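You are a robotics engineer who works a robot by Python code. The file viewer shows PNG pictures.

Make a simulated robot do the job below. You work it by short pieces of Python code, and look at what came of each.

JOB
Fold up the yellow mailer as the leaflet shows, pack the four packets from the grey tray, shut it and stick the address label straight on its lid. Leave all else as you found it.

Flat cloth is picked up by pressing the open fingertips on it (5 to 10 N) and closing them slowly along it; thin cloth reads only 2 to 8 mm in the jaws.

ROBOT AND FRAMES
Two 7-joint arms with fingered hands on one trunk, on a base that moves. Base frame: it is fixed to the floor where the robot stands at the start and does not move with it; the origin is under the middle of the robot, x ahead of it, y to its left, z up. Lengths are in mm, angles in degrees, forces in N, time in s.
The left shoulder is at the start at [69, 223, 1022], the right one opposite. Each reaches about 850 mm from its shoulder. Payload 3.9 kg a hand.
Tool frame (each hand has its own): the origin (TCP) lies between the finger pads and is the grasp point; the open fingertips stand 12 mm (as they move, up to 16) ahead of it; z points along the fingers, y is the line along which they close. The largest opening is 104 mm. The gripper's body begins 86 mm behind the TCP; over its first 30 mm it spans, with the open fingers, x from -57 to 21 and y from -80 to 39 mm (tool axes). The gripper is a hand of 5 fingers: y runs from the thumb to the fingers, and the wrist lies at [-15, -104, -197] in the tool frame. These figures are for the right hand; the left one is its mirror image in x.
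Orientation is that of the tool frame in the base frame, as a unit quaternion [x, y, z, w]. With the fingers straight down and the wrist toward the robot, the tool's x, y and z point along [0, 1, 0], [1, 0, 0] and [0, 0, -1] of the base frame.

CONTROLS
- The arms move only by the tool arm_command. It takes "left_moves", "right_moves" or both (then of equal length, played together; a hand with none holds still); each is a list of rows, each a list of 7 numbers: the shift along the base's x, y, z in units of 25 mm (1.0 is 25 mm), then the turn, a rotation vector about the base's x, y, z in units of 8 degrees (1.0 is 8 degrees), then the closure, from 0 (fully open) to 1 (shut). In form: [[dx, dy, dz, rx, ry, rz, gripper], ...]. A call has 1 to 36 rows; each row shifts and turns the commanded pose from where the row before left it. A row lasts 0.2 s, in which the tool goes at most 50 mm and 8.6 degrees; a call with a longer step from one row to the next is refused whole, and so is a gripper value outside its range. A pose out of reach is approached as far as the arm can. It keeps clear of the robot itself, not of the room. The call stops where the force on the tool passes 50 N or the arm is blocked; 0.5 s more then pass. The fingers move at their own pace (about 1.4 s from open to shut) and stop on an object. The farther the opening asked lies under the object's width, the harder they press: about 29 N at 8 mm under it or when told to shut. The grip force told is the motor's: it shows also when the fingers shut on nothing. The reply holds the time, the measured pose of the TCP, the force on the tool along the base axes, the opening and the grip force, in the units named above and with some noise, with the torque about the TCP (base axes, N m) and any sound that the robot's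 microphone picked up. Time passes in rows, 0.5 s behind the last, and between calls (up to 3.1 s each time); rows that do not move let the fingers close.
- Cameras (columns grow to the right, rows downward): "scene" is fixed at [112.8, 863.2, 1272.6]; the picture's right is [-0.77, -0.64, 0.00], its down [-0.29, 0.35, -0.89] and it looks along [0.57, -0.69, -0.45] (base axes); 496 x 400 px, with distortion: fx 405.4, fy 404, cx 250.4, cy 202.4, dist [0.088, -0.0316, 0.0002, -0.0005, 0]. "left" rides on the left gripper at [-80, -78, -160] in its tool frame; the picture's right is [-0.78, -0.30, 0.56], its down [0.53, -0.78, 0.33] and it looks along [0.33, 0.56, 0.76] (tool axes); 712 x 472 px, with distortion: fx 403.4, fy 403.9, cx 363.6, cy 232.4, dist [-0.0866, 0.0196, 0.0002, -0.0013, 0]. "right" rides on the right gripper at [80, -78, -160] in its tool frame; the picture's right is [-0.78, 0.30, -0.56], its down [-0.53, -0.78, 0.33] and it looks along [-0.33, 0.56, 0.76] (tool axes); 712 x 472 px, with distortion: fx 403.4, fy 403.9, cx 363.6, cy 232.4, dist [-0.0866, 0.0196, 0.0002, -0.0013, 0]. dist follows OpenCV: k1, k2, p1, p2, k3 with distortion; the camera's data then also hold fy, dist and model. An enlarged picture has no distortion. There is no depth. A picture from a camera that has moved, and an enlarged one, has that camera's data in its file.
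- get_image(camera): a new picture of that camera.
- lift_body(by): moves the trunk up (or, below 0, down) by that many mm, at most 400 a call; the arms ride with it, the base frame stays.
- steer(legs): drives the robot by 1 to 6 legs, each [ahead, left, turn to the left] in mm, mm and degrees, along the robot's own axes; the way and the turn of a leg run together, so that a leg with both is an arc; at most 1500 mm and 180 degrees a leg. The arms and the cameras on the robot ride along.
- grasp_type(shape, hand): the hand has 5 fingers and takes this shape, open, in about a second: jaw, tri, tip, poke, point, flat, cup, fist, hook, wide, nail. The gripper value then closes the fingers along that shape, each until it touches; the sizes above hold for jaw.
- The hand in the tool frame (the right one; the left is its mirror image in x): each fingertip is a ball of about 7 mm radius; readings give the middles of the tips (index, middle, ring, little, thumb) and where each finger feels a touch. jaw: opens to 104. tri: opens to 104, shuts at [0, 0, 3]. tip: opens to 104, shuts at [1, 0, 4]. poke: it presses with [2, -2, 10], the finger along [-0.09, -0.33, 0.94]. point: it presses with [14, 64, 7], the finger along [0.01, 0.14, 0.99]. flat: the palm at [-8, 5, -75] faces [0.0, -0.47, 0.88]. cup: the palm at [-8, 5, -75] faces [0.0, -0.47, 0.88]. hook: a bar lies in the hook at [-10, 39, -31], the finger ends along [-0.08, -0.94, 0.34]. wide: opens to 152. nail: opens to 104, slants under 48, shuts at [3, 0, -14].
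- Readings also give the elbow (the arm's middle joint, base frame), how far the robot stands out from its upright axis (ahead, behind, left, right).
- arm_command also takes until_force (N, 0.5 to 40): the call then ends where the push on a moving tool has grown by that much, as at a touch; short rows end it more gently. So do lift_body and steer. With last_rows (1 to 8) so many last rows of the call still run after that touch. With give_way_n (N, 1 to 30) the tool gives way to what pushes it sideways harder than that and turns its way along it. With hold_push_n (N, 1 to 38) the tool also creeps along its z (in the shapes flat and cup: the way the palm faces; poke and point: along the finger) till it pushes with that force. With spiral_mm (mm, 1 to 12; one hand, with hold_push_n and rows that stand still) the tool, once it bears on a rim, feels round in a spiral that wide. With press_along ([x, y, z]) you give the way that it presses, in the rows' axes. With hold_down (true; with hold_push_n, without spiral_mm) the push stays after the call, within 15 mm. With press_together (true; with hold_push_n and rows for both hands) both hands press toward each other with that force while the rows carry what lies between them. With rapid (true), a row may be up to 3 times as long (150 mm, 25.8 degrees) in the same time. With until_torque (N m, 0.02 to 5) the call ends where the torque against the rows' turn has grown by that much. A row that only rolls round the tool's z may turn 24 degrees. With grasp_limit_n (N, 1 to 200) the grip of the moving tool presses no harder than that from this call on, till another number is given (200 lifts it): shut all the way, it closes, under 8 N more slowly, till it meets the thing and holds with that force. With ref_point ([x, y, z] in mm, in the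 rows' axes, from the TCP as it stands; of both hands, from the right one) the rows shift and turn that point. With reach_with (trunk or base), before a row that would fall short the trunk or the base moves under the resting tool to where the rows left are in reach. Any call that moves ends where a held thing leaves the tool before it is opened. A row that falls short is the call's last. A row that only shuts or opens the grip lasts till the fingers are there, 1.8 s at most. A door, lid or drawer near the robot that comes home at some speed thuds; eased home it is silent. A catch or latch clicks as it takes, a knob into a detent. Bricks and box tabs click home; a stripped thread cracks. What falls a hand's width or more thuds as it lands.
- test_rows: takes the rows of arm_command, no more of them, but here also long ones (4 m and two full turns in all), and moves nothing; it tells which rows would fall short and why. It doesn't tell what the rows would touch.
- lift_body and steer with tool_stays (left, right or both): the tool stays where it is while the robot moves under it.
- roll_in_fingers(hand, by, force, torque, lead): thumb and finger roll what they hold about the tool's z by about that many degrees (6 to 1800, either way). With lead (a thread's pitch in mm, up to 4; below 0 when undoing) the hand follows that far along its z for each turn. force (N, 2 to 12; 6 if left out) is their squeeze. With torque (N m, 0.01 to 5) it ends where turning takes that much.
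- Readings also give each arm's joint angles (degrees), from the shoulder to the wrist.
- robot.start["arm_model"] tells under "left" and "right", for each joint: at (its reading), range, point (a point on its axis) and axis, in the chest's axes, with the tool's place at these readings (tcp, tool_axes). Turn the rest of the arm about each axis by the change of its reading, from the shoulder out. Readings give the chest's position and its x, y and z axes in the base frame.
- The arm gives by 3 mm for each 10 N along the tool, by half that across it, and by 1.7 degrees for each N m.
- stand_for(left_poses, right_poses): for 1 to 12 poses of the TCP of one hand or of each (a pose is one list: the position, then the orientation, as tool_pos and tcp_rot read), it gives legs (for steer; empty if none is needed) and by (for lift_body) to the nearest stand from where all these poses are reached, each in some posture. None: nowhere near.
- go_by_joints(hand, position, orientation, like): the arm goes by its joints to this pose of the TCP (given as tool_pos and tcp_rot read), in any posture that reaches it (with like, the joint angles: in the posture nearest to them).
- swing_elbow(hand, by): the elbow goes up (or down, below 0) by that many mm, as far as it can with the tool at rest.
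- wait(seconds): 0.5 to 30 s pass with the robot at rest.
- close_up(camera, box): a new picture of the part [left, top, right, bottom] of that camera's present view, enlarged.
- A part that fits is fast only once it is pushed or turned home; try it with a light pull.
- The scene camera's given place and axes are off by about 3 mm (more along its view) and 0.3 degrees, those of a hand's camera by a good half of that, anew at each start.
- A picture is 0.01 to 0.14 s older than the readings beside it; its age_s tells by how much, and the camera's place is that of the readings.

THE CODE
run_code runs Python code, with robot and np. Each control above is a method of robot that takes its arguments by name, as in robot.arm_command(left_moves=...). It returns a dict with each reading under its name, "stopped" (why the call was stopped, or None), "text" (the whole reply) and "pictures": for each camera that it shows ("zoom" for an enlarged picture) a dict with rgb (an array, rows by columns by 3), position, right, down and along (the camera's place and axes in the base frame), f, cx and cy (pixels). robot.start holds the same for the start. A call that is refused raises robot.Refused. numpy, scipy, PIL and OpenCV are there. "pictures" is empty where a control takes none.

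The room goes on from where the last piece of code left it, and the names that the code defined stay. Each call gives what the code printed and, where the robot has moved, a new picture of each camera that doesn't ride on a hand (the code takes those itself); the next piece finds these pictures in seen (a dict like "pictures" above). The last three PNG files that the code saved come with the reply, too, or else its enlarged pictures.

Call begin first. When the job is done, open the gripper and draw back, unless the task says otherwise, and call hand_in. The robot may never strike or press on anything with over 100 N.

Request:
begin()

```text
The code runs in /workdir/runs/start0.
time: 0.0
left_tool_pos: [429.0, 223.1, 949.4]
left_tcp_rot: [0.706, 0.708, 0.0, -0.001]
left_contact_force: [0.4, 0.2, 1.1]
left_torque: [0.0, -0.01, 0.02]
left_gripper_width: 103.6
left_gripper_force: 0.0
left_shape: jaw
left_fingertips: [[-6.3, 57.9, 3.1], [11.0, 58.7, 4.4], [28.7, 60.5, -0.7], [43.0, 56.7, -18.8], [0.2, -59.0, 2.0]]
left_joint angles: [80.7, 51.0, -33.5, 134.0, 68.4, -115.2, 60.9]
left_elbow: [272.4, 469.6, 959.6]
right_tool_pos: [407.3, -157.4, 1016.0]
right_tcp_rot: [0.707, 0.708, -0.001, 0.0]
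right_contact_force: [0.3, -0.1, -1.2]
right_torque: [-0.01, -0.03, 0.04]
right_gripper_width: 103.5
right_gripper_force: 0.1
right_shape: jaw
right_fingertips: [[5.8, 58.1, 3.2], [-11.1, 59.8, 4.2], [-27.7, 59.7, -0.5], [-43.5, 57.2, -18.8], [-0.3, -59.1, 1.7]]
right_joint angles: [113.4, 45.5, -57.7, 129.5, 84.4, -111.4, 77.9]
right_elbow: [304.3, -444.4, 1084.5]
trunk travel left (down, up): [-150.0, 241.0]
robot x, y, heading: [2.3, -0.0, -0.1]
stands out: [505.0, 432.0, 547.0, 520.0]
chest position: [31.5, 0.2, 1030.4]
chest axes: [[0.9782, -0.0001, -0.2075], [0.0, 1.0, -0.0003], [0.2075, 0.0003, 0.9782]]
at 0 s; pictures: scene
```

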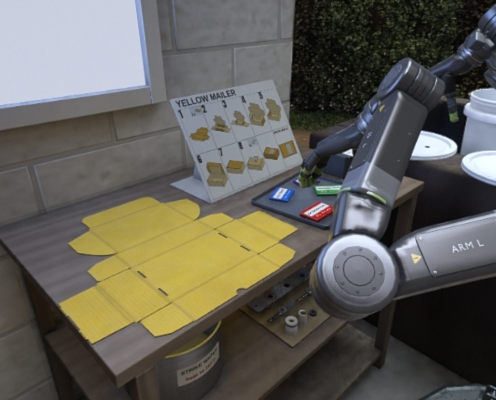

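```python
from PIL import Image
def sv(p,name):
    Image.fromarray(p['rgb']).save(name)
r=robot.close_up(camera='scene',box=[165,75,310,205]); sv(r['pictures']['zoom'],'a.png'); print(r['text'])
r=robot.get_image(camera='left'); sv(r['pictures']['left'],'b.png'); print(r['text'])
r=robot.get_image(camera='right'); sv(r['pictures']['right'],'c.png')
print({k:v for k,v in r['pictures']['right'].items() if k!='rgb'})
print(robot.start.keys()); print(robot.start['arm_model'])
```

```text
3.05 times; it has an f, cx and cy of its own
taken
{'position': array([ 330.3,  -77. , 1177.7]), 'right': array([ 0.2972, -0.7762,  0.5561]), 'down': array([-0.7779, -0.5346, -0.3303]), 'along': array([ 0.5536, -0.3344, -0.7627]), 'f': 403.4, 'cx': 363.6, 'cy': 232.4, 'fy': 403.9, 'dist': array([-0.0866,  0.0196,  0.0002, -0.0013,  0.    ]), 'model': 'radial', 'age_s': 0.055}
dict_keys(['stopped', 'text', 'time', 'left_tool_pos', 'left_tcp_rot', 'left_contact_force', 'left_torque', 'left_gripper_width', 'left_gripper_force', 'left_shape', 'left_fingertips', 'left_joint angles', 'left_elbow', 'right_tool_pos', 'right_tcp_rot', 'right_contact_force', 'right_torque', 'right_gripper_width', 'right_gripper_force', 'right_shape', 'right_fingertips', 'right_joint angles', 'right_elbow', 'trunk travel left (down, up)', 'robot x, y, heading', 'stands out', 'chest position', 'chest axes', 'pictures', 'arm_model'])
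{'left': {'at': [80.69, 50.97, -33.52, 134.03, 68.42, -115.23, 60.86], 'range': [[-66.0, 170.0], [-23.0, 147.0], [-147.0, 147.0], [2.0, 144.0], [-164.0, 164.0], [-115.0, 115.0], [-172.0, 172.0]], 'point': [[38.1, 153.3, 0.4], [38.1, 222.8, 0.4], [99.2, 299.1, -9.5], [252.9, 470.3, -17.5], [266.5, 400.2, 50.8], [260.0, 237.7, 176.7], [301.4, 237.8, 140.6]], 'axis': [[0.0001, -1.0, -0.0003], [0.1601, -0.0002, 0.9871], [-0.6216, -0.7768, 0.1006], [0.5509, -0.5249, -0.6489], [0.0317, 0.7901, -0.6122], [-0.573, -0.4875, -0.6589], [-0.7543, -0.0007, 0.6565]], 'slides': [False, False, False, False, False, False, False], 'tcp': [403.0, 222.8, 5.4], 'tool_axes': [[-0.0009, 1.0, 0.0], [0.9783, 0.0009, 0.2074], [0.2074, 0.0002, -0.9783]]}, 'right': {'at': [113.45, 45.46, -57.68, 129.48, 84.41, -111.37, 77.94], 'range': [[-66.0, 170.0], [-23.0, 147.0], [-147.0, 147.0], [2.0, 144.0], [-164.0, 164.0], [-115.0, 115.0], [-172.0, 172.0]], 'point': [[38.1, -153.8, 0.3], [38.1, -223.3, 0.3], [101.3, -293.4, 27.8], [255.6, -445.0, 106.6], [255.5, -360.3, 157.6], [225.2, -173.1, 237.0], [266.7, -173.1, 201.0]], 'axis': [[0.0001, -1.0, -0.0003], [0.3995, 0.0003, -0.9167], [0.6431, -0.7128, 0.28], [-0.6869, -0.3752, 0.6224], [-0.1475, 0.9106, 0.3862], [0.6414, -0.2091, 0.7382], [0.7549, 0.0003, -0.6558]], 'slides': [False, False, False, False, False, False, False], 'tcp': [368.4, -158.0, 65.9], 'tool_axes': [[0.0, 1.0, 0.0004], [0.9781, -0.0001, 0.2082], [0.2082, 0.0004, -0.9781]]}}
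at 0 s; pictures: a.png, b.png, c.png
```

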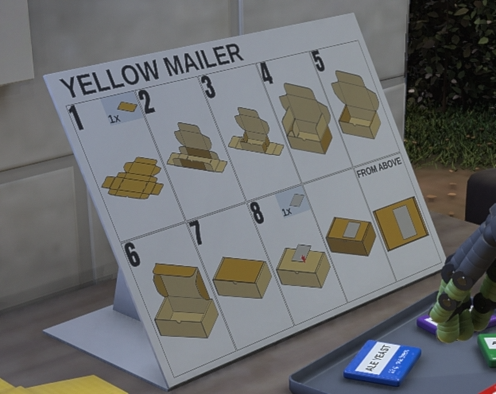

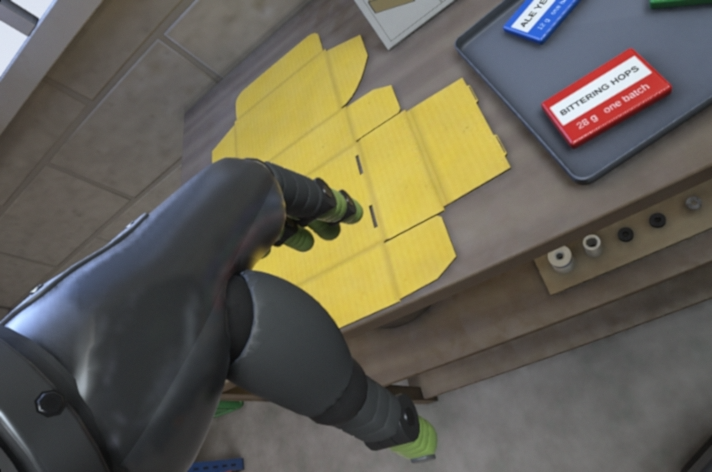

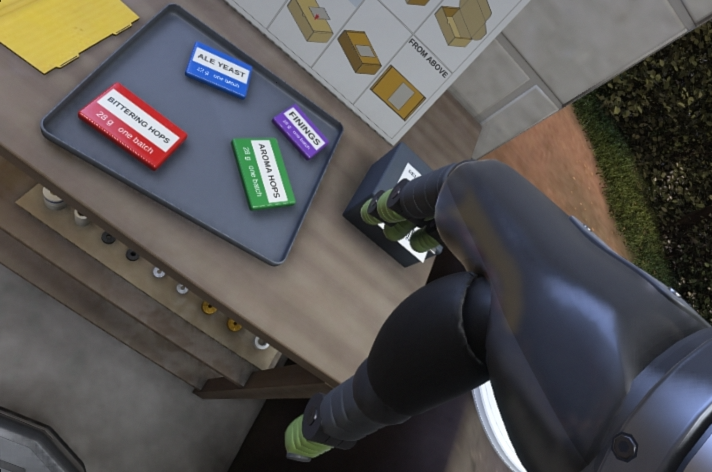

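```python
r=robot.close_up(camera='scene',box=[180,92,240,142]); sv(r['pictures']['zoom'],'a.png'); print(r['text'])
r=robot.close_up(camera='scene',box=[228,84,295,138]); sv(r['pictures']['zoom'],'b.png'); print(r['text'])
r=robot.close_up(camera='scene',box=[45,180,310,360]); sv(r['pictures']['zoom'],'c.png'); print(r['text'])
```

```text
7.92 times; it has an f, cx and cy of its own
7.36 times; it has an f, cx and cy of its own
1.90 times; it has an f, cx and cy of its own
at 0 s; pictures: a.png, b.png, c.png
```

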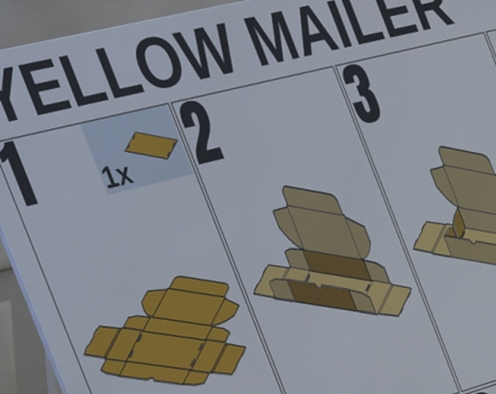

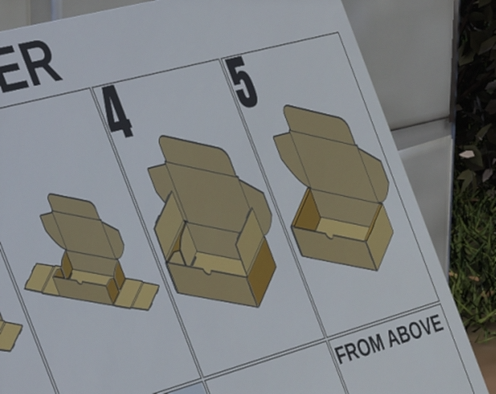

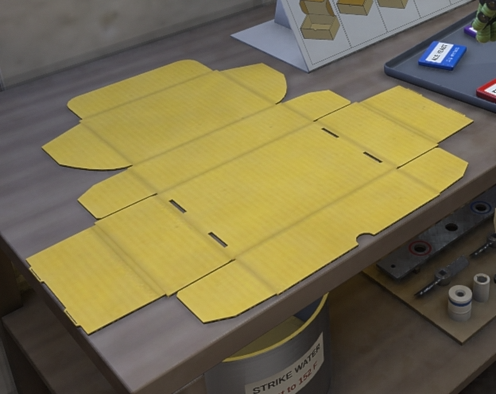

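```python
import cv2
from scipy.spatial.transform import Rotation as Rot
np.set_printoptions(precision=1,suppress=True,linewidth=160)
def Kof(p): return np.array([[p['f'],0,p['cx']],[0,p.get('fy',p['f']),p['cy']],[0,0,1.]])
def Dof(p): return np.array(p.get('dist',np.zeros(5)),float) if p.get('dist',None) is not None else np.zeros(5)
def Rof(p): return np.array([p['right'],p['down'],p['along']],float)
def ray(p,uv):
    n=cv2.undistortPoints(np.array([[uv]],float),Kof(p),Dof(p))[0,0]
    d=Rof(p).T@np.array([n[0],n[1],1.]); return np.array(p['position'],float),d/np.linalg.norm(d)
def onz(p,uv,z):
    o,d=ray(p,uv); return o+d*(z-o[2])/d[2]
def onplane(p,uv,pt,n):
    o,d=ray(p,uv); n=np.array(n,float); return o+d*((np.array(pt)-o)@n)/(d@n)
def proj(p,P):
    P=np.atleast_2d(np.array(P,float)); c=(P-np.array(p['position']))@Rof(p).T
    uv,_=cv2.projectPoints(c,np.zeros(3),np.zeros(3),Kof(p),Dof(p)); return uv[:,0,:]
def tri(*obs):
    A=np.zeros((3,3));b=np.zeros(3);rs=[]
    for p,uv in obs:
        o,d=ray(p,uv);M=np.eye(3)-np.outer(d,d);A+=M;b+=M@o;rs.append((o,M))
    X=np.linalg.solve(A,b); return X,[round(float(np.linalg.norm(M@(X-o))),1) for o,M in rs]
def img(c):
    return robot.get_image(camera=c)['pictures'][c]
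def zoom(c,box):
    return robot.close_up(camera=c,box=[int(b) for b in box])['pictures']['zoom']
def ortho(p,z,x0,x1,y0,y1,s=2.0,grid=50):
    # top view: up = +x, left = +y
    H=int((x1-x0)*s);W=int((y1-y0)*s)
    xs=x1-(np.arange(H)+.5)/s; ys=y1-(np.arange(W)+.5)/s
    X,Y=np.meshgrid(xs,ys,indexing='ij'); P=np.stack([X,Y,np.full_like(X,z)],-1).reshape(-1,3)
    c=(P-np.array(p['position']))@Rof(p).T
    a=c[:,0]/c[:,2];b=c[:,1]/c[:,2];r2=a*a+b*b;k=Dof(p);K=Kof(p)
    g=1+k[0]*r2+k[1]*r2*r2
    u=K[0,0]*(a*g+2*k[2]*a*b+k[3]*(r2+2*a*a))+K[0,2]; v=K[1,1]*(b*g+k[2]*(r2+2*b*b)+2*k[3]*a*b)+K[1,2]
    bad=(c[:,2]<=0)|(r2>2.5);u[bad]=-9;v[bad]=-9
    o=cv2.remap(p['rgb'],u.reshape(H,W).astype('f4'),v.reshape(H,W).astype('f4'),cv2.INTER_CUBIC)
    o=np.ascontiguousarray(o)
    if grid:
        for x in range(int(np.ceil(x0/grid)*grid),int(x1)+1,grid):
            r=int((x1-x)*s); ov=o.copy(); cv2.line(ov,(0,r),(W,r),(0,255,255),1); o=cv2.addWeighted(ov,.35,o,.65,0); cv2.putText(o,str(x),(2,r-2),0,.4,(255,255,255),1)
        for y in range(int(np.ceil(y0/grid)*grid),int(y1)+1,grid):
            c_=int((y1-y)*s); ov=o.copy(); cv2.line(ov,(c_,0),(c_,H),(0,255,255),1); o=cv2.addWeighted(ov,.35,o,.65,0); cv2.putText(o,str(y),(c_+2,12),0,.4,(255,255,255),1)
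    return o
def sva(a,n): Image.fromarray(a).save(n)
S0=img('scene');L0=img('left');R0=img('right')
Z0=zoom('scene',[45,180,310,360])
print(tri((Z0,(329,132)),(L0,(358,165))))
print(tri((Z0,(372,156)),(L0,(373,216))))
print(tri((Z0,(473,121)),(L0,(510,167))))
print(tri((Z0,(399,86)),(L0,(462,78))))
print(tri((R0,(45,73)),(L0,(510,167))))
print(tri((R0,(139,17)),(L0,(462,78))))
```

```text
(array([693.7, 269.8, 765.1]), [0.8, 0.8])
(array([616.2, 277. , 765.2]), [1.2, 1.2])
(array([571.7, 128.3, 762.9]), [1.0, 1.0])
(array([706.9, 113.1, 762.1]), [0.5, 0.5])
(array([569.9, 128.2, 763.7]), [0.1, 0.1])
(array([702.3, 113.4, 766.1]), [0.1, 0.1])
at 0 s; pictures: 011_zoom.png
```

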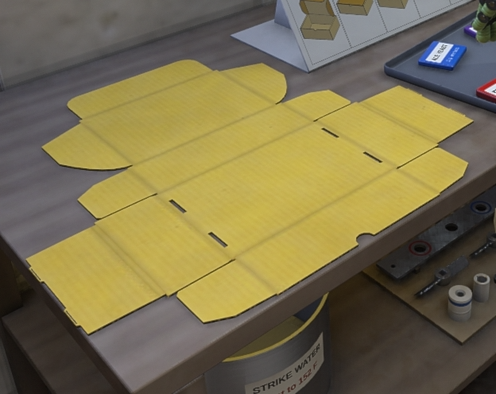

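```python
sva(ortho(Z0,764,480,1020,60,720,1.6),'a.png')
sva(ortho(S0,762,400,1100,-500,800,0.9,100),'b.png')
sva(ortho(R0,764,450,900,-450,250,1.5),'c.png')
```

```text
at 0 s; pictures: a.png, b.png, c.png
```

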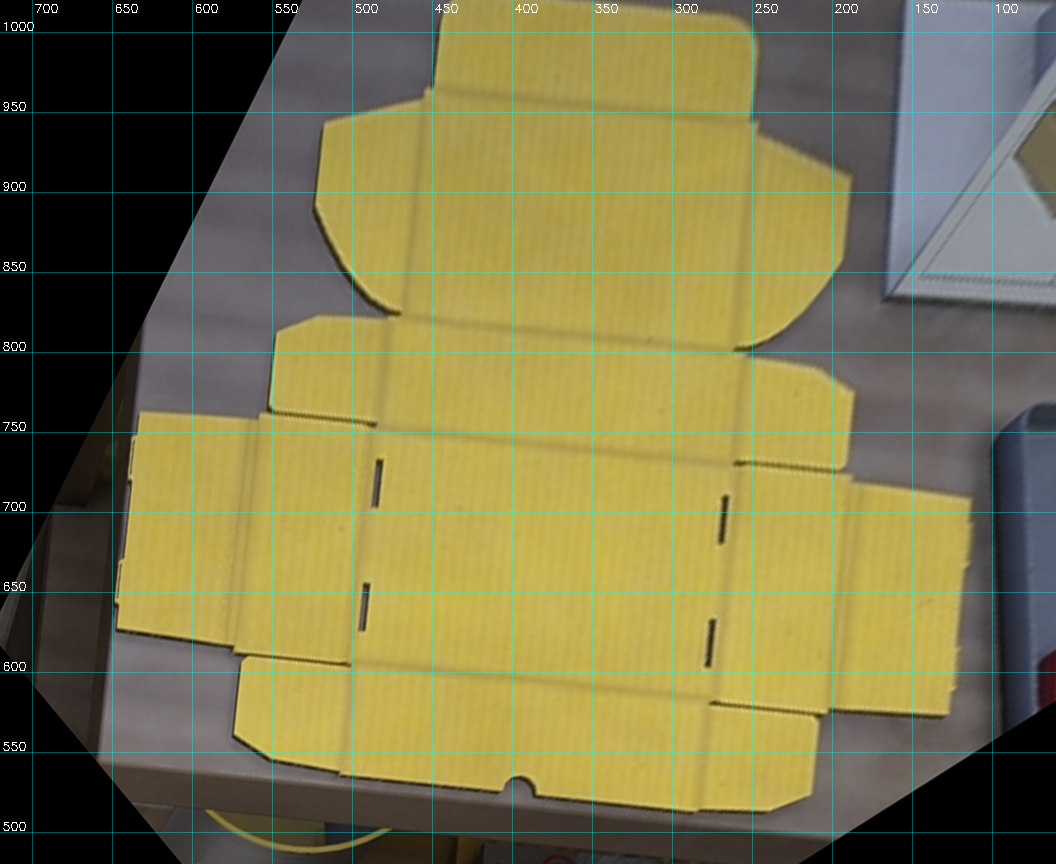

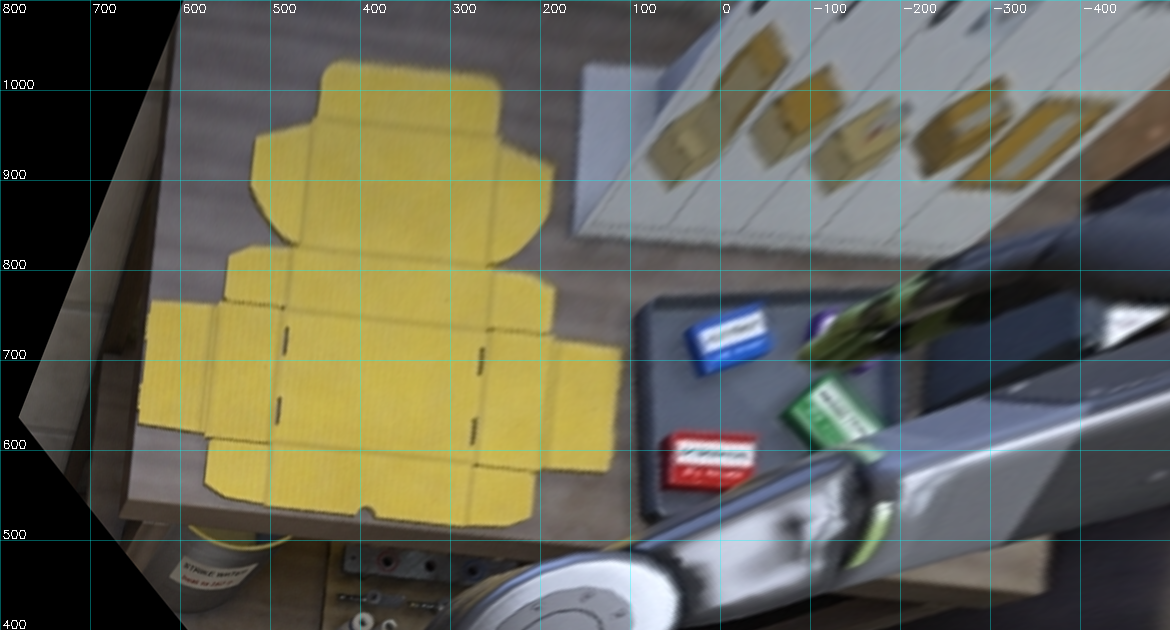

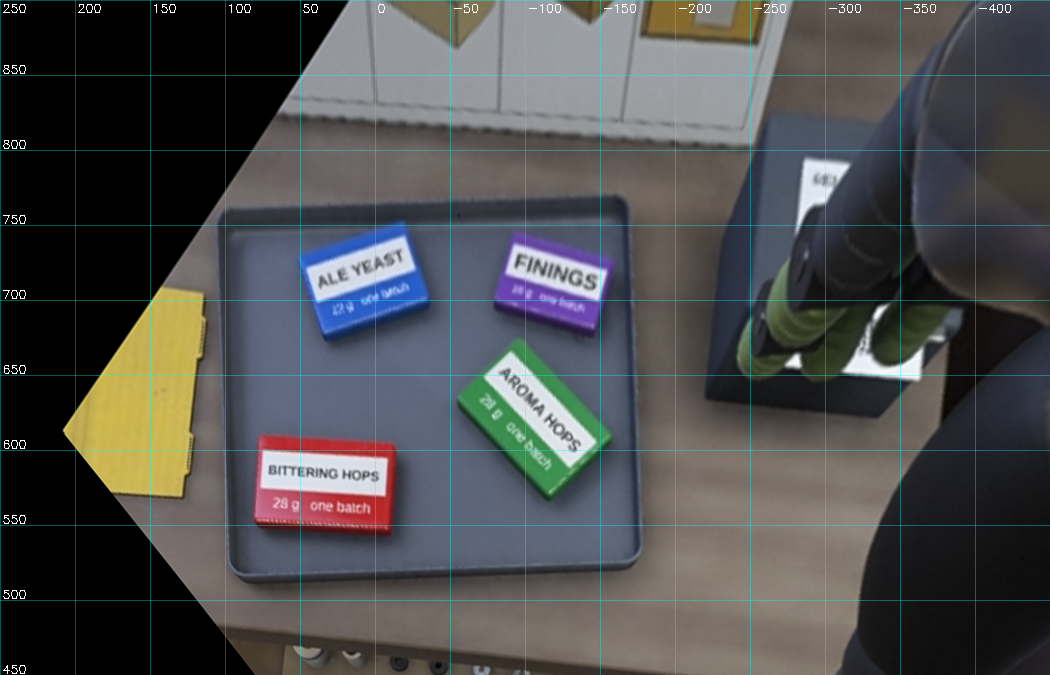

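```python
ST=dict(robot.start)
GR={'left':0.0,'right':0.0}
def upd(r):
    for k,v in r.items():
        if k not in('pictures',): ST[k]=v
    return r
def pos(h): return np.array(ST[h+'_tool_pos'],float)
def rot(h): return Rot.from_quat(ST[h+'_tcp_rot'])
def frc(h): return np.array(ST[h+'_contact_force'],float)
def rep(r=None,hs=('left','right')):
    if r is not None and r.get('stopped'): print('STOPPED:',r['stopped'])
    if r is not None:
        for ln in r['text'].split('\n'):
            k=ln.split(':')[0]
            if k not in ST or k in('text',) or 'sound' in k or 'heard' in k or 'touch' in k: print('  >',ln)
    for h in hs:
        M=rot(h).as_matrix()
        print(h,'p',pos(h),'z',np.round(M[:,2],2).tolist(),'y',np.round(M[:,1],2).tolist(),'F',frc(h),'w',ST[h+'_gripper_width'],'gf',ST[h+'_gripper_force'])
RD=Rot.from_matrix(np.array([[0,1,0],[1,0,0],[0,0,-1.]]).T)
def RR(x=0,y=0,z=0): # base-frame rotations applied in order x, y, z
    return Rot.from_euler('xyz',[x,y,z],degrees=True)
def seg(p0,R0,p1,R1,n):
    dp=(np.array(p1,float)-p0)/n/25; dr=(R1*R0.inv()).as_rotvec(degrees=True)/n/8
    return [list(dp)+list(dr) for _ in range(n)]
def nrows(p0,R0,p1,R1,v,w):
    return max(1,int(np.ceil(max(np.linalg.norm(np.array(p1)-p0)/v,np.degrees((R1*R0.inv()).magnitude())/w)-1e-6)))
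def mkrows(L=None,R=None,v=30,w=7):
    # L,R: lists of waypoints (pos,Rot,grip) ; None entries keep
    W={'left':L,'right':R}; W={h:([x] if isinstance(x,tuple) else x) for h,x in W.items() if x is not None}
    cur={h:(pos(h),rot(h),GR[h]) for h in W}; rows={h:[] for h in W}
    N=max(len(x) for x in W.values())
    for i in range(N):
        nx={}
        for h in W:
            t=W[h][min(i,len(W[h])-1)]; t=tuple(t)+(None,)*(3-len(t))
            nx[h]=(cur[h][0] if t[0] is None else np.array(t[0],float),cur[h][1] if t[1] is None else t[1],cur[h][2] if t[2] is None else t[2])
        n=max(nrows(cur[h][0],cur[h][1],nx[h][0],nx[h][1],v,w) for h in W)
        for h in W:
            for j,rw in enumerate(seg(cur[h][0],cur[h][1],nx[h][0],nx[h][1],n)):
                rows[h].append([float(a) for a in rw]+[float(cur[h][2]+(nx[h][2]-cur[h][2])*(j+1)/n)])
            cur[h]=nx[h]
    return rows
def test(L=None,R=None,v=30,w=7):
    rows=mkrows(L,R,v,w); r=robot.test_rows(**{h+'_moves':x for h,x in rows.items()}); print(r['text']); return r
def go(L=None,R=None,v=30,w=7,quiet=False,**kw):
    rows=mkrows(L,R,v,w); n=len(next(iter(rows.values())))
    for i in range(0,n,36):
        r=upd(robot.arm_command(**{h+'_moves':x[i:i+36] for h,x in rows.items()},**kw))
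        for h,x in rows.items(): GR[h]=x[min(i+35,n-1)][6]
        if r['stopped']: break
    if not quiet: rep(r,tuple(rows))
    return r
r=go(R=([500,-130,1060],RR(y=-25)*RD))
print(r['text'])
R1=img('right'); sv(R1,'a.png')
```

```text
right p [ 500.2 -129.7 1061.6] z [0.42, 0.0, -0.91] y [0.91, -0.0, 0.42] F [-0.5 -0.1  0.8] w 103.6 gf 0.0
time: 1.4
left_tool_pos: [426.1, 223.2, 950.5]
left_tcp_rot: [0.706, 0.708, 0.0, -0.002]
left_contact_force: [0.4, -0.3, 0.0]
left_torque: [0.01, 0.02, 0.0]
left_gripper_width: 103.6
left_gripper_force: 0.0
left_shape: jaw
left_fingertips: [[-6.3, 57.9, 3.1], [11.0, 58.7, 4.4], [28.7, 60.5, -0.7], [43.0, 56.7, -18.8], [0.2, -59.0, 2.0]]
left_joint angles: [80.7, 51.0, -33.6, 134.1, 68.5, -115.2, 60.9]
left_elbow: [272.4, 469.6, 959.6]
right_tool_pos: [500.2, -129.7, 1061.6]
right_tcp_rot: [0.691, 0.69, 0.153, 0.152]
right_contact_force: [-0.5, -0.1, 0.8]
right_torque: [-0.02, 0.02, 0.01]
right_gripper_width: 103.6
right_gripper_force: 0.0
right_shape: jaw
right_fingertips: [[5.8, 58.1, 3.2], [-11.1, 59.8, 4.2], [-27.7, 59.7, -0.5], [-43.5, 57.2, -18.8], [-0.3, -59.1, 1.7]]
right_joint angles: [120.4, 43.6, -71.7, 127.4, 57.6, -97.1, 76.8]
right_elbow: [303.2, -435.6, 1108.3]
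right joints allow a turn about the tool's z of: [130.0, -230.0]
trunk travel left (down, up): [-150.0, 241.0]
robot x, y, heading: [2.3, -0.0, -0.1]
stands out: [565.0, 432.0, 547.0, 506.0]
chest position: [30.5, 0.1, 1029.7]
chest axes: [[0.9784, -0.0001, -0.2065], [0.0, 1.0, -0.0004], [0.2065, 0.0004, 0.9784]]
at 1 s; pictures: scene, a.png
```

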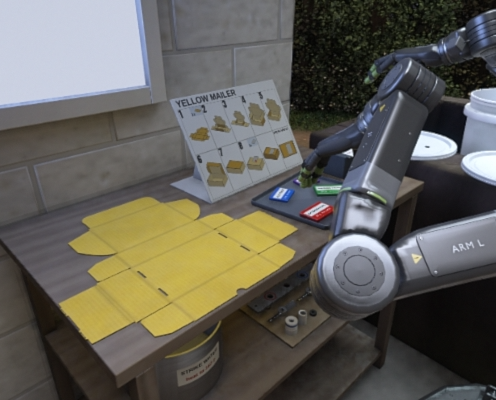

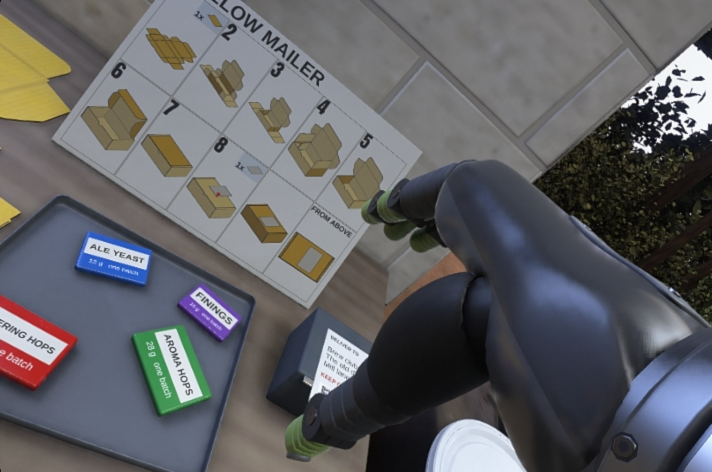

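```python
def zrot(c,box,ang=0):
    z=zoom(c,box); return z,np.array(Image.fromarray(z['rgb']).rotate(ang,expand=True,resample=Image.BICUBIC))
z,a=zrot('right',[130,10,310,150],35); sva(a,'a.png')
z,a=zrot('right',[70,75,250,230],35); sva(a,'b.png')
z,a=zrot('right',[225,110,400,295],35); sva(a,'c.png')
```

```text
at 1 s; pictures: a.png, b.png, c.png
```

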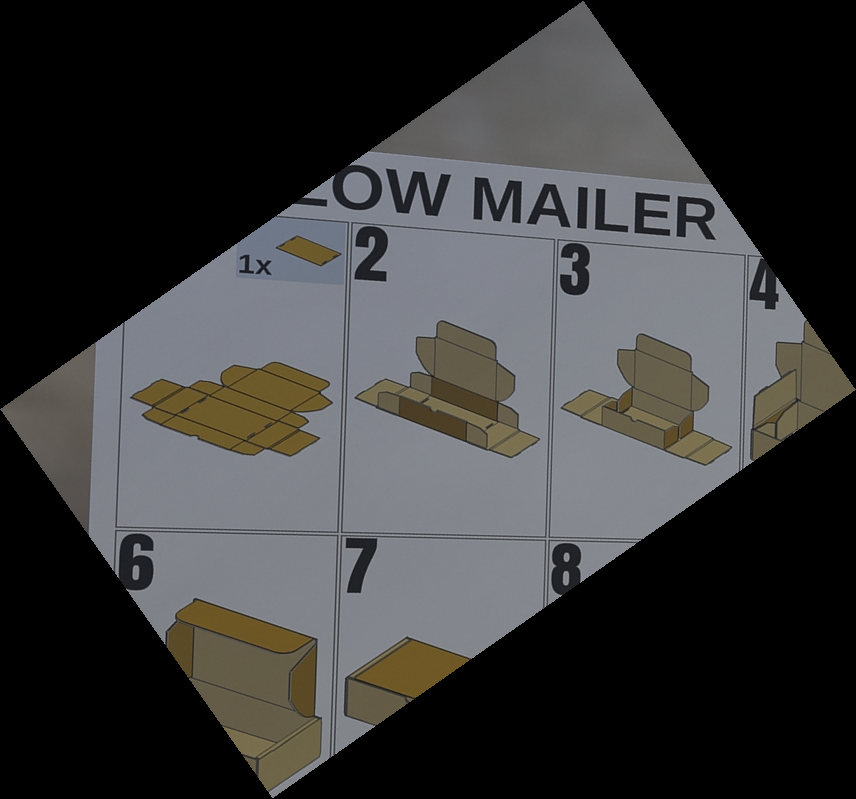

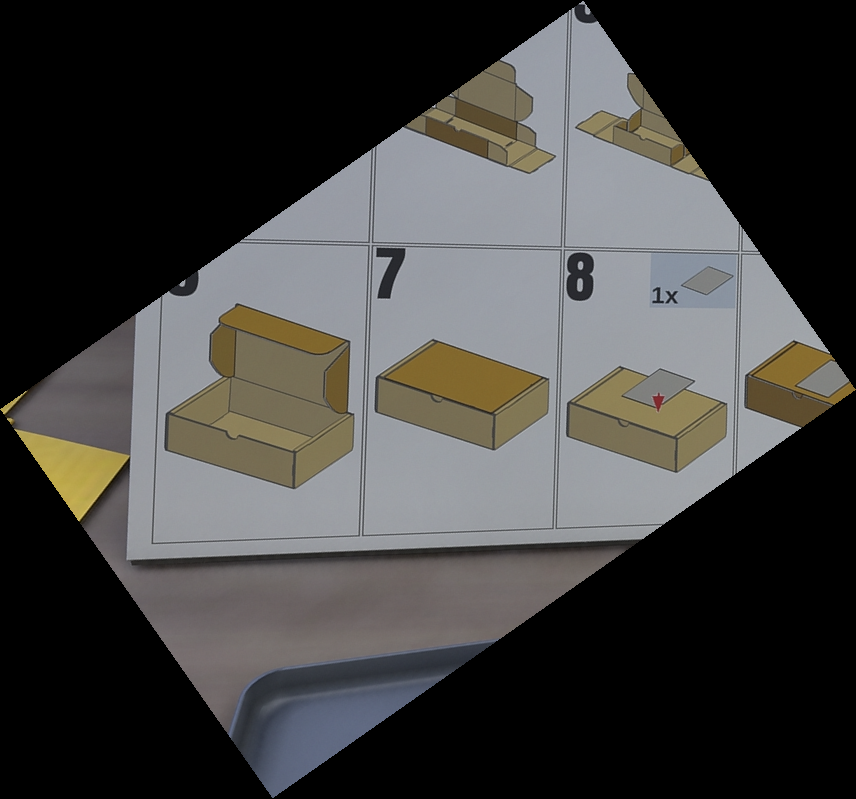

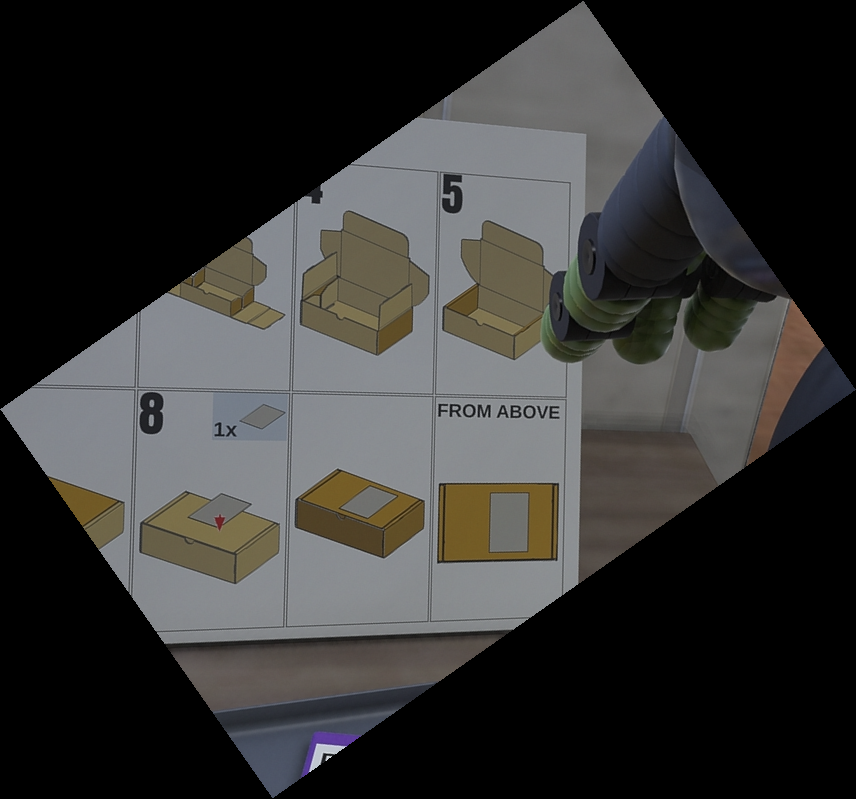

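```python
z,a=zrot('right',[270,225,345,290],35); sva(a,'c.png'); ZL=z
r=go(R=([520,-380,1000],RR(y=-10)*RD))
R2=img('right'); sv(R2,'a.png')
z=zoom('right',[120,60,380,300]); sv(z,'b.png')
```

```text
right p [ 518.4 -378.9  999.2] z [0.18, 0.0, -0.98] y [0.98, 0.0, 0.18] F [-1.  -0.5 -0.1] w 103.6 gf 0.1
at 4 s; pictures: scene, c.png, a.png, b.png
```

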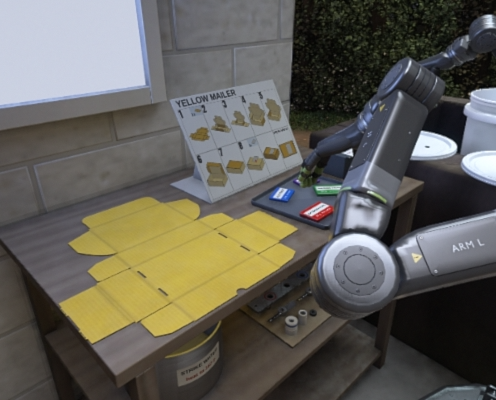

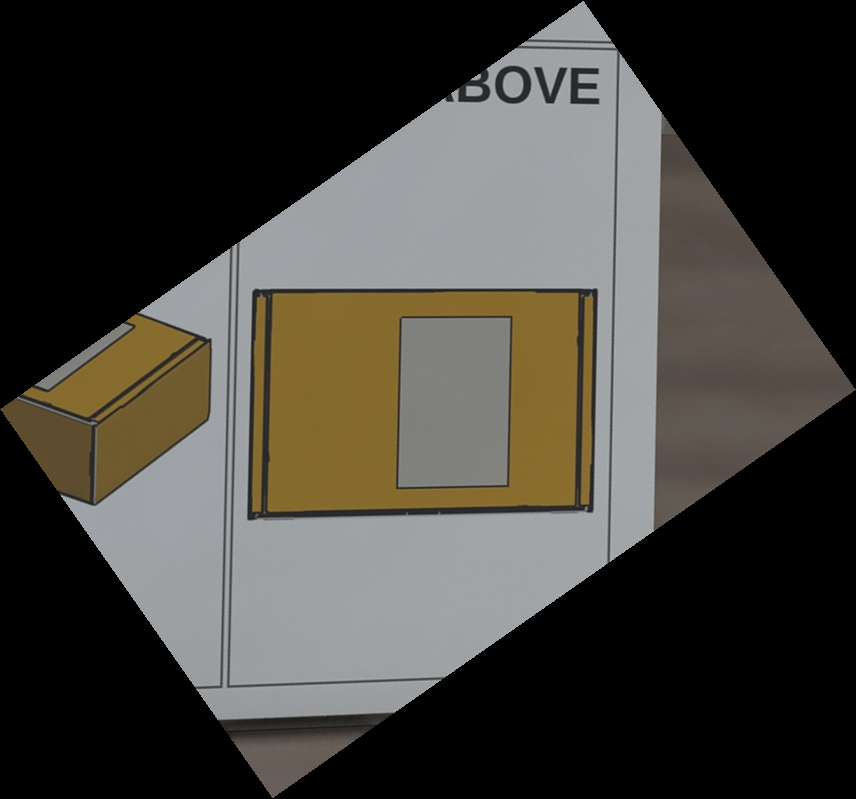

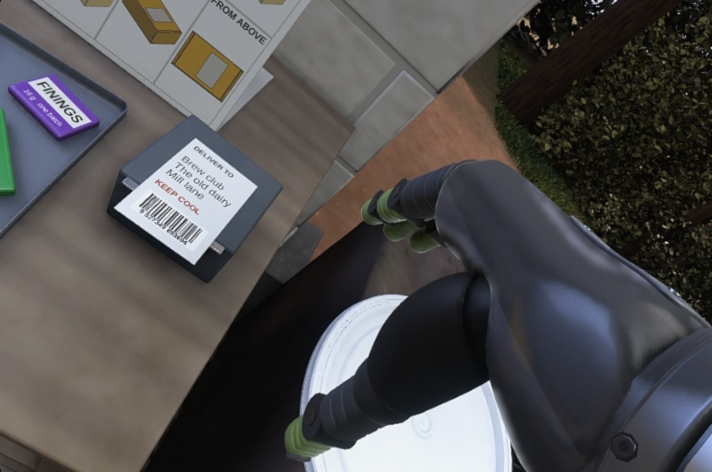

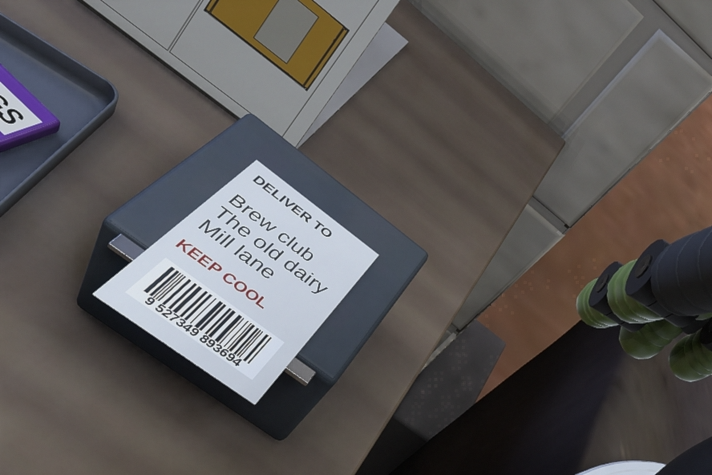

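```python
ZD=z
r=go(L=([560,480,1020],RR(z=40)*RR(y=-15)*RD))
def handzoom(h,half=170,c='scene',off=(0,-30,-70)):
    p=img(c); ctr=pos(h)+rot(h).apply(off); uv=proj(p,ctr)[0]; d=np.linalg.norm(ctr-p['position']); k=half*p['f']/d
    return zoom(c,[max(0,uv[0]-k*1.24),max(0,uv[1]-k),min(p['rgb'].shape[1],uv[0]+k*1.24),min(p['rgb'].shape[0],uv[1]+k)])
ims=[];HS={}
for sh in ['jaw','poke','point','flat','nail','hook']:
    r=upd(robot.grasp_type(shape=sh,hand='left')); print(sh,r['left_fingertips'],r['left_gripper_width'],r['left_tool_pos'])
    z=handzoom('left',150); HS[sh]=(z,pos('left'),rot('left'),r['left_fingertips']); a=z['rgb'].copy(); cv2.putText(a,sh,(5,20),0,.7,(255,255,0),2); ims.append(cv2.resize(a,(496,400)))
sva(np.vstack([np.hstack(ims[:3]),np.hstack(ims[3:])]),'a.png')
```

```text
left p [ 560.6  481.6 1020. ] z [0.2, 0.16, -0.97] y [0.74, 0.62, 0.26] F [ 0.2  0.6 -0.3] w 103.6 gf 0.2
jaw [[-6.3, 57.9, 3.1], [11.0, 58.7, 4.4], [28.7, 60.5, -0.7], [43.0, 56.7, -18.8], [0.2, -59.0, 2.0]] 103.6 [561.6, 480.2, 1017.6]
poke [[-1.2, 7.2, 4.5], [8.9, -4.2, -44.7], [24.8, -7.4, -52.6], [38.3, -8.9, -56.9], [-11.7, 0.9, -35.8]] 0.2 [561.5, 480.1, 1017.7]
point [[-14.3, 61.9, 0.6], [10.3, -8.2, -54.5], [25.0, -10.1, -59.1], [38.3, -11.0, -60.8], [-18.2, 32.9, -26.0]] 0.2 [561.5, 480.1, 1017.7]
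flat [[-11.2, 91.2, -17.9], [11.8, 102.2, -14.5], [32.3, 91.9, -18.2], [56.3, 68.0, -27.9], [-43.2, 56.0, -47.4]] 0.2 [561.6, 480.3, 1017.6]
nail [[-1.8, 59.1, 2.0], [9.0, -2.4, -42.3], [24.8, -6.7, -51.1], [37.1, -7.9, -57.0], [-9.8, -52.8, 4.0]] 92.9 [561.5, 480.1, 1017.7]
hook [[-7.6, 34.6, -16.2], [10.2, 37.8, -9.9], [27.6, 33.9, -13.1], [46.7, 26.4, -26.3], [-47.2, 49.0, -42.2]] 40.2 [561.5, 480.2, 1017.7]
at 16 s; pictures: scene, a.png
```

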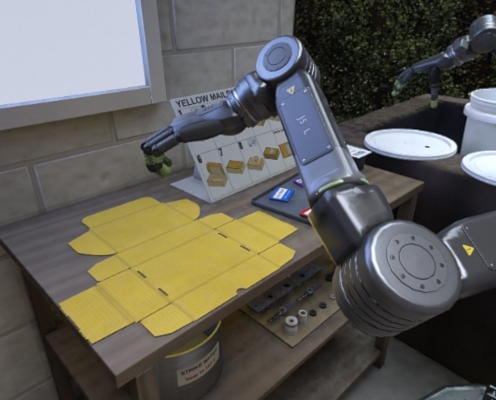

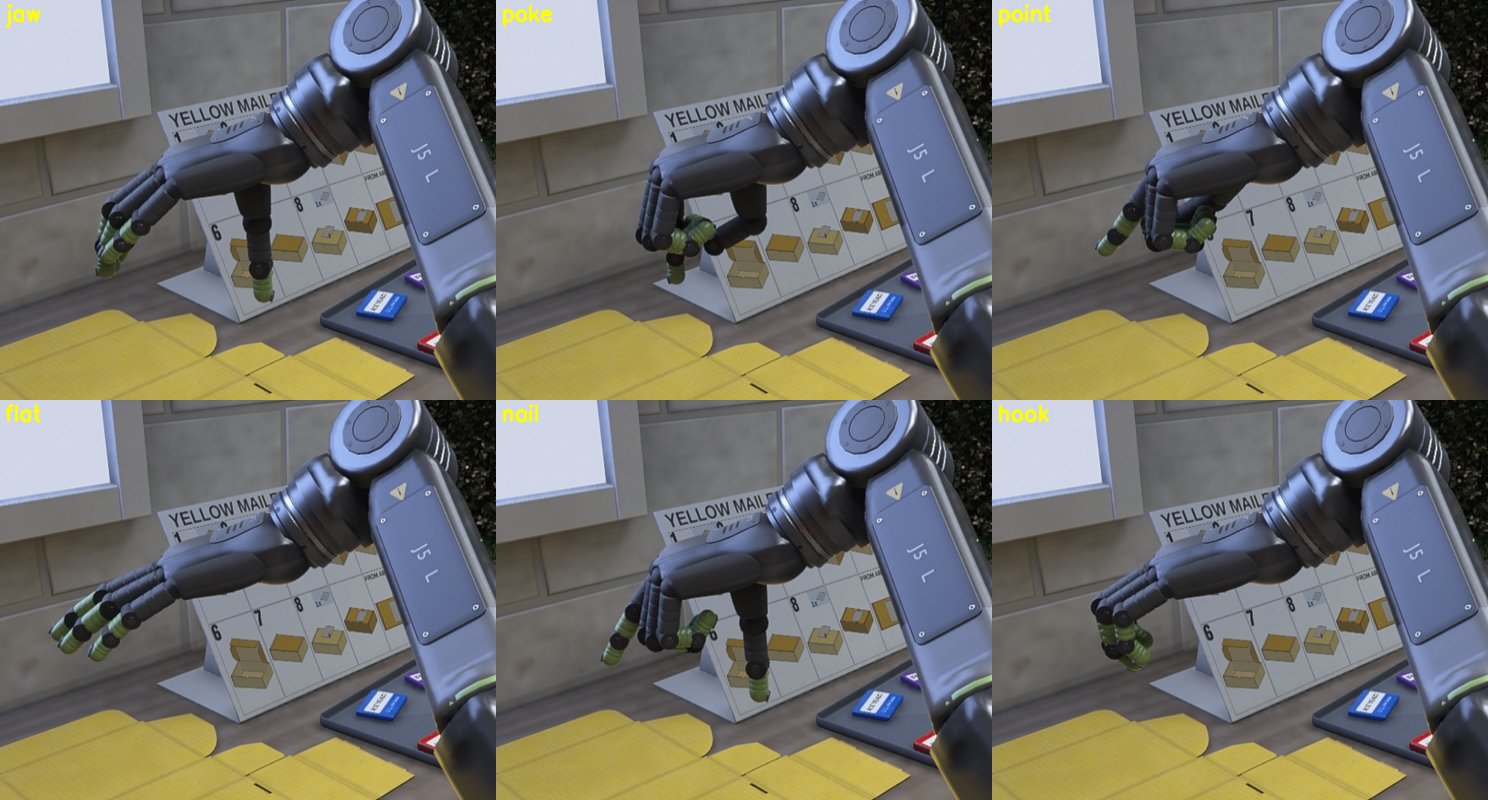

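```python
def Rax(x=None,y=None,z=None,first=None):
    n=lambda a:np.array(a,float)/np.linalg.norm(a)
    if x is None: z=n(z); x=n(np.cross(y,z)); y=np.cross(z,x)
    elif y is None: z=n(z); y=n(np.cross(z,x)); x=np.cross(y,z)
    else: x=n(x); z=n(np.cross(x,y)); y=np.cross(z,x)
    return Rot.from_matrix(np.array([x,y,z]).T)
def rectify(p,O,ex,ey,xr,yr,s=2,grid=20):
    W=int((xr[1]-xr[0])*s);H=int((yr[1]-yr[0])*s)
    a,b=np.meshgrid(xr[0]+(np.arange(W)+.5)/s,yr[0]+(np.arange(H)+.5)/s)
    P=(np.array(O)+a[...,None]*np.array(ex)+b[...,None]*np.array(ey)).reshape(-1,3)
    c=(P-np.array(p['position']))@Rof(p).T
    a=c[:,0]/c[:,2];b=c[:,1]/c[:,2];r2=a*a+b*b;k=Dof(p);K=Kof(p);g=1+k[0]*r2+k[1]*r2*r2
    u=K[0,0]*(a*g+2*k[2]*a*b+k[3]*(r2+2*a*a))+K[0,2]; v=K[1,1]*(b*g+k[2]*(r2+2*b*b)+2*k[3]*a*b)+K[1,2]
    bad=(c[:,2]<=0)|(r2>2.5);u[bad]=-9;v[bad]=-9
    o=np.ascontiguousarray(cv2.remap(p['rgb'],u.reshape(H,W).astype('f4'),v.reshape(H,W).astype('f4'),cv2.INTER_CUBIC))
    if grid:
        ov=o.copy()
        for x in range(int(np.ceil(xr[0]/grid)*grid),int(xr[1])+1,grid):
            c_=int((x-xr[0])*s); cv2.line(ov,(c_,0),(c_,H),(0,255,255),1)
        for y in range(int(np.ceil(yr[0]/grid)*grid),int(yr[1])+1,grid):
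            r_=int((y-yr[0])*s); cv2.line(ov,(0,r_),(W,r_),(0,255,255),1)
        o=cv2.addWeighted(ov,.25,o,.75,0)
        for x in range(int(np.ceil(xr[0]/grid)*grid),int(xr[1])+1,grid): cv2.putText(o,str(x),(int((x-xr[0])*s)+1,10),0,.35,(255,255,255),1)
        for y in range(int(np.ceil(yr[0]/grid)*grid),int(yr[1])+1,grid): cv2.putText(o,str(y),(1,int((y-yr[0])*s)-2),0,.35,(255,255,255),1)
    return o
def shape(h,s):
    r=upd(robot.grasp_type(shape=s,hand=h)); GR[h]=0.0; return r
def grip(h,g,**kw):
    r=upd(robot.arm_command(**{h+'_moves':[[0,0,0,0,0,0,float(g)]]},**kw)); GR[h]=g; return r
P=np.array([520,540,1030.]); d=P+[-10,-10,40]-np.array(S0['position']); d/=np.linalg.norm(d)
Rs=Rax(x=-d,y=np.cross([0,0,1],d))
r=go(L=(P,Rs))
ims=[]
def side(label):
    z=handzoom('left',110,off=(0,10,-50)); M=rot('left').as_matrix()
    a=rectify(z,pos('left'),M[:,1],M[:,2],(-110,120),(-150,25),2.1); cv2.putText(a,label,(150,30),0,.6,(255,255,0),2); ims.append(a); print(label,ST['left_fingertips'],ST['left_gripper_width'])
for sh,gs in [('jaw',[0,.6,1]),('nail',[.5,.75,1]),('poke',[0]),('point',[0]),('flat',[0])]:
    shape('left',sh)
    for g in gs:
        if g>0: grip('left',g)
        side(f'{sh} {g}')
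sva(np.vstack([np.hstack(ims[:3]),np.hstack(ims[3:6]),np.hstack(ims[6:])]),'a.png')
```

```text
left p [ 521.3  541.7 1032.8] z [-0.28, 0.24, -0.93] y [0.64, 0.76, 0.0] F [-0.3 -0.3 -0.2] w 39.9 gf 0.2
jaw 0 [[-5.9, 58.1, 2.9], [10.7, 55.8, 2.3], [26.5, 56.7, 0.0], [44.1, 57.9, -19.9], [-5.8, -56.7, 2.3]] 95.2
jaw 0.6 [[-6.1, 27.7, 3.9], [10.8, 28.2, 4.1], [26.8, 28.7, 0.9], [42.4, 30.1, -13.1], [-0.5, -28.1, 2.8]] 41.9
jaw 1 [[-5.3, 3.7, 3.7], [11.3, 2.7, 3.6], [26.5, 3.8, 0.4], [42.7, 7.2, -12.2], [0.2, -7.4, 3.2]] 0.1
nail 0.5 [[-0.6, 32.5, -10.5], [7.8, -4.0, -46.5], [24.6, -6.8, -55.3], [36.7, -7.5, -62.3], [-0.1, -32.9, -11.1]] 52.3
nail 0.75 [[-2.8, 20.1, -13.7], [7.8, -4.0, -46.5], [24.6, -6.8, -55.3], [36.1, -8.6, -61.6], [-1.5, -20.7, -14.5]] 26.7
nail 1 [[-4.6, 5.2, -13.2], [7.8, -4.0, -46.5], [24.6, -6.8, -55.3], [36.1, -8.6, -61.6], [-1.8, -7.0, -14.1]] 0.0
poke 0 [[-2.5, 6.5, 5.9], [9.1, -4.1, -45.3], [24.9, -6.9, -52.2], [37.4, -8.4, -55.7], [-11.3, 1.1, -38.0]] 0.0
point 0 [[-13.7, 63.2, -1.2], [9.6, -7.3, -52.0], [24.9, -9.5, -58.6], [38.7, -11.0, -60.5], [-18.7, 33.4, -28.2]] 96.0
flat 0 [[-12.6, 93.3, -20.8], [10.9, 102.6, -15.8], [32.3, 88.4, -14.8], [53.5, 65.6, -26.6], [-41.2, 56.5, -46.9]] 96.0
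at 34 s; pictures: scene, a.png
```

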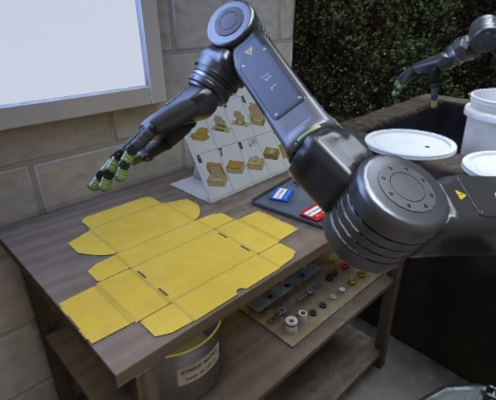

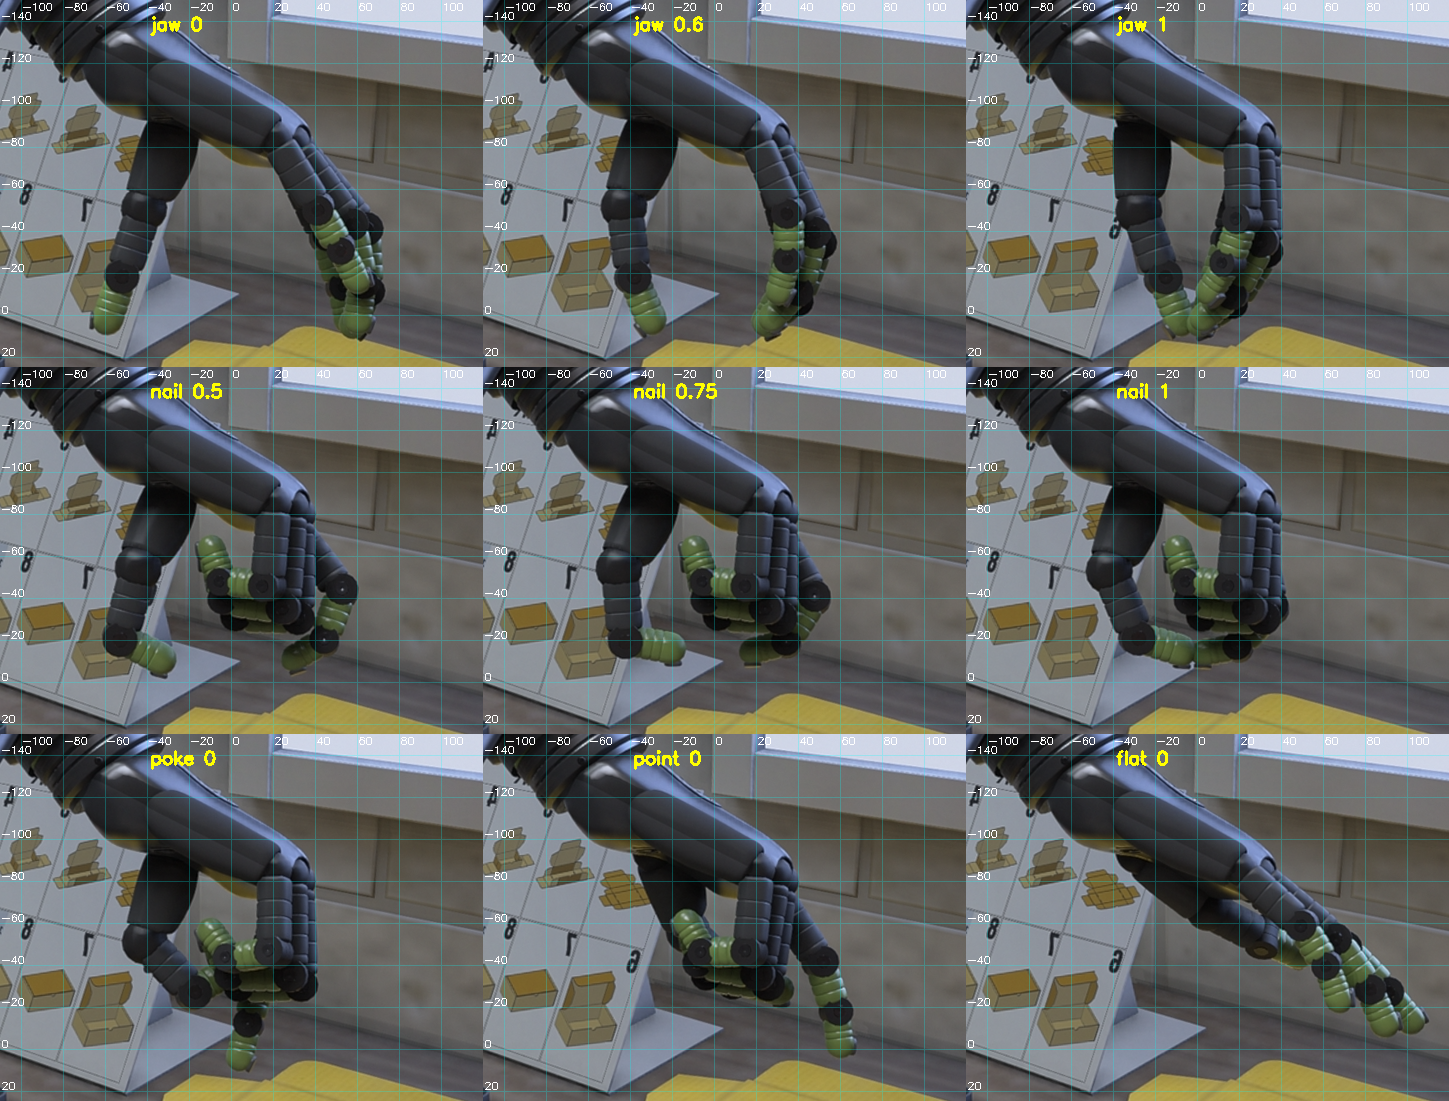

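```python
shape('left','point')
r=go(L=([480,560,1000],RR(z=10)*RD))
L1=img('left'); sv(L1,'a.png')
r=go(L=([330,600,950],RR(z=60)*RD))
L2=img('left'); sv(L2,'b.png')
sva(ortho(L2,0,-400,900,-200,1300,0.55,200),'c.png')
```

```text
left p [ 478.   561.7 1001. ] z [0.0, 0.01, -1.0] y [0.98, 0.17, 0.0] F [-0.6  0.4  0.6] w 95.9 gf 0.0
left p [331.1 599.7 948.3] z [0.01, -0.01, -1.0] y [0.5, 0.87, -0.0] F [-0.1 -0.5 -0.2] w 95.9 gf 0.2
at 39 s; pictures: scene, a.png, b.png, c.png
```

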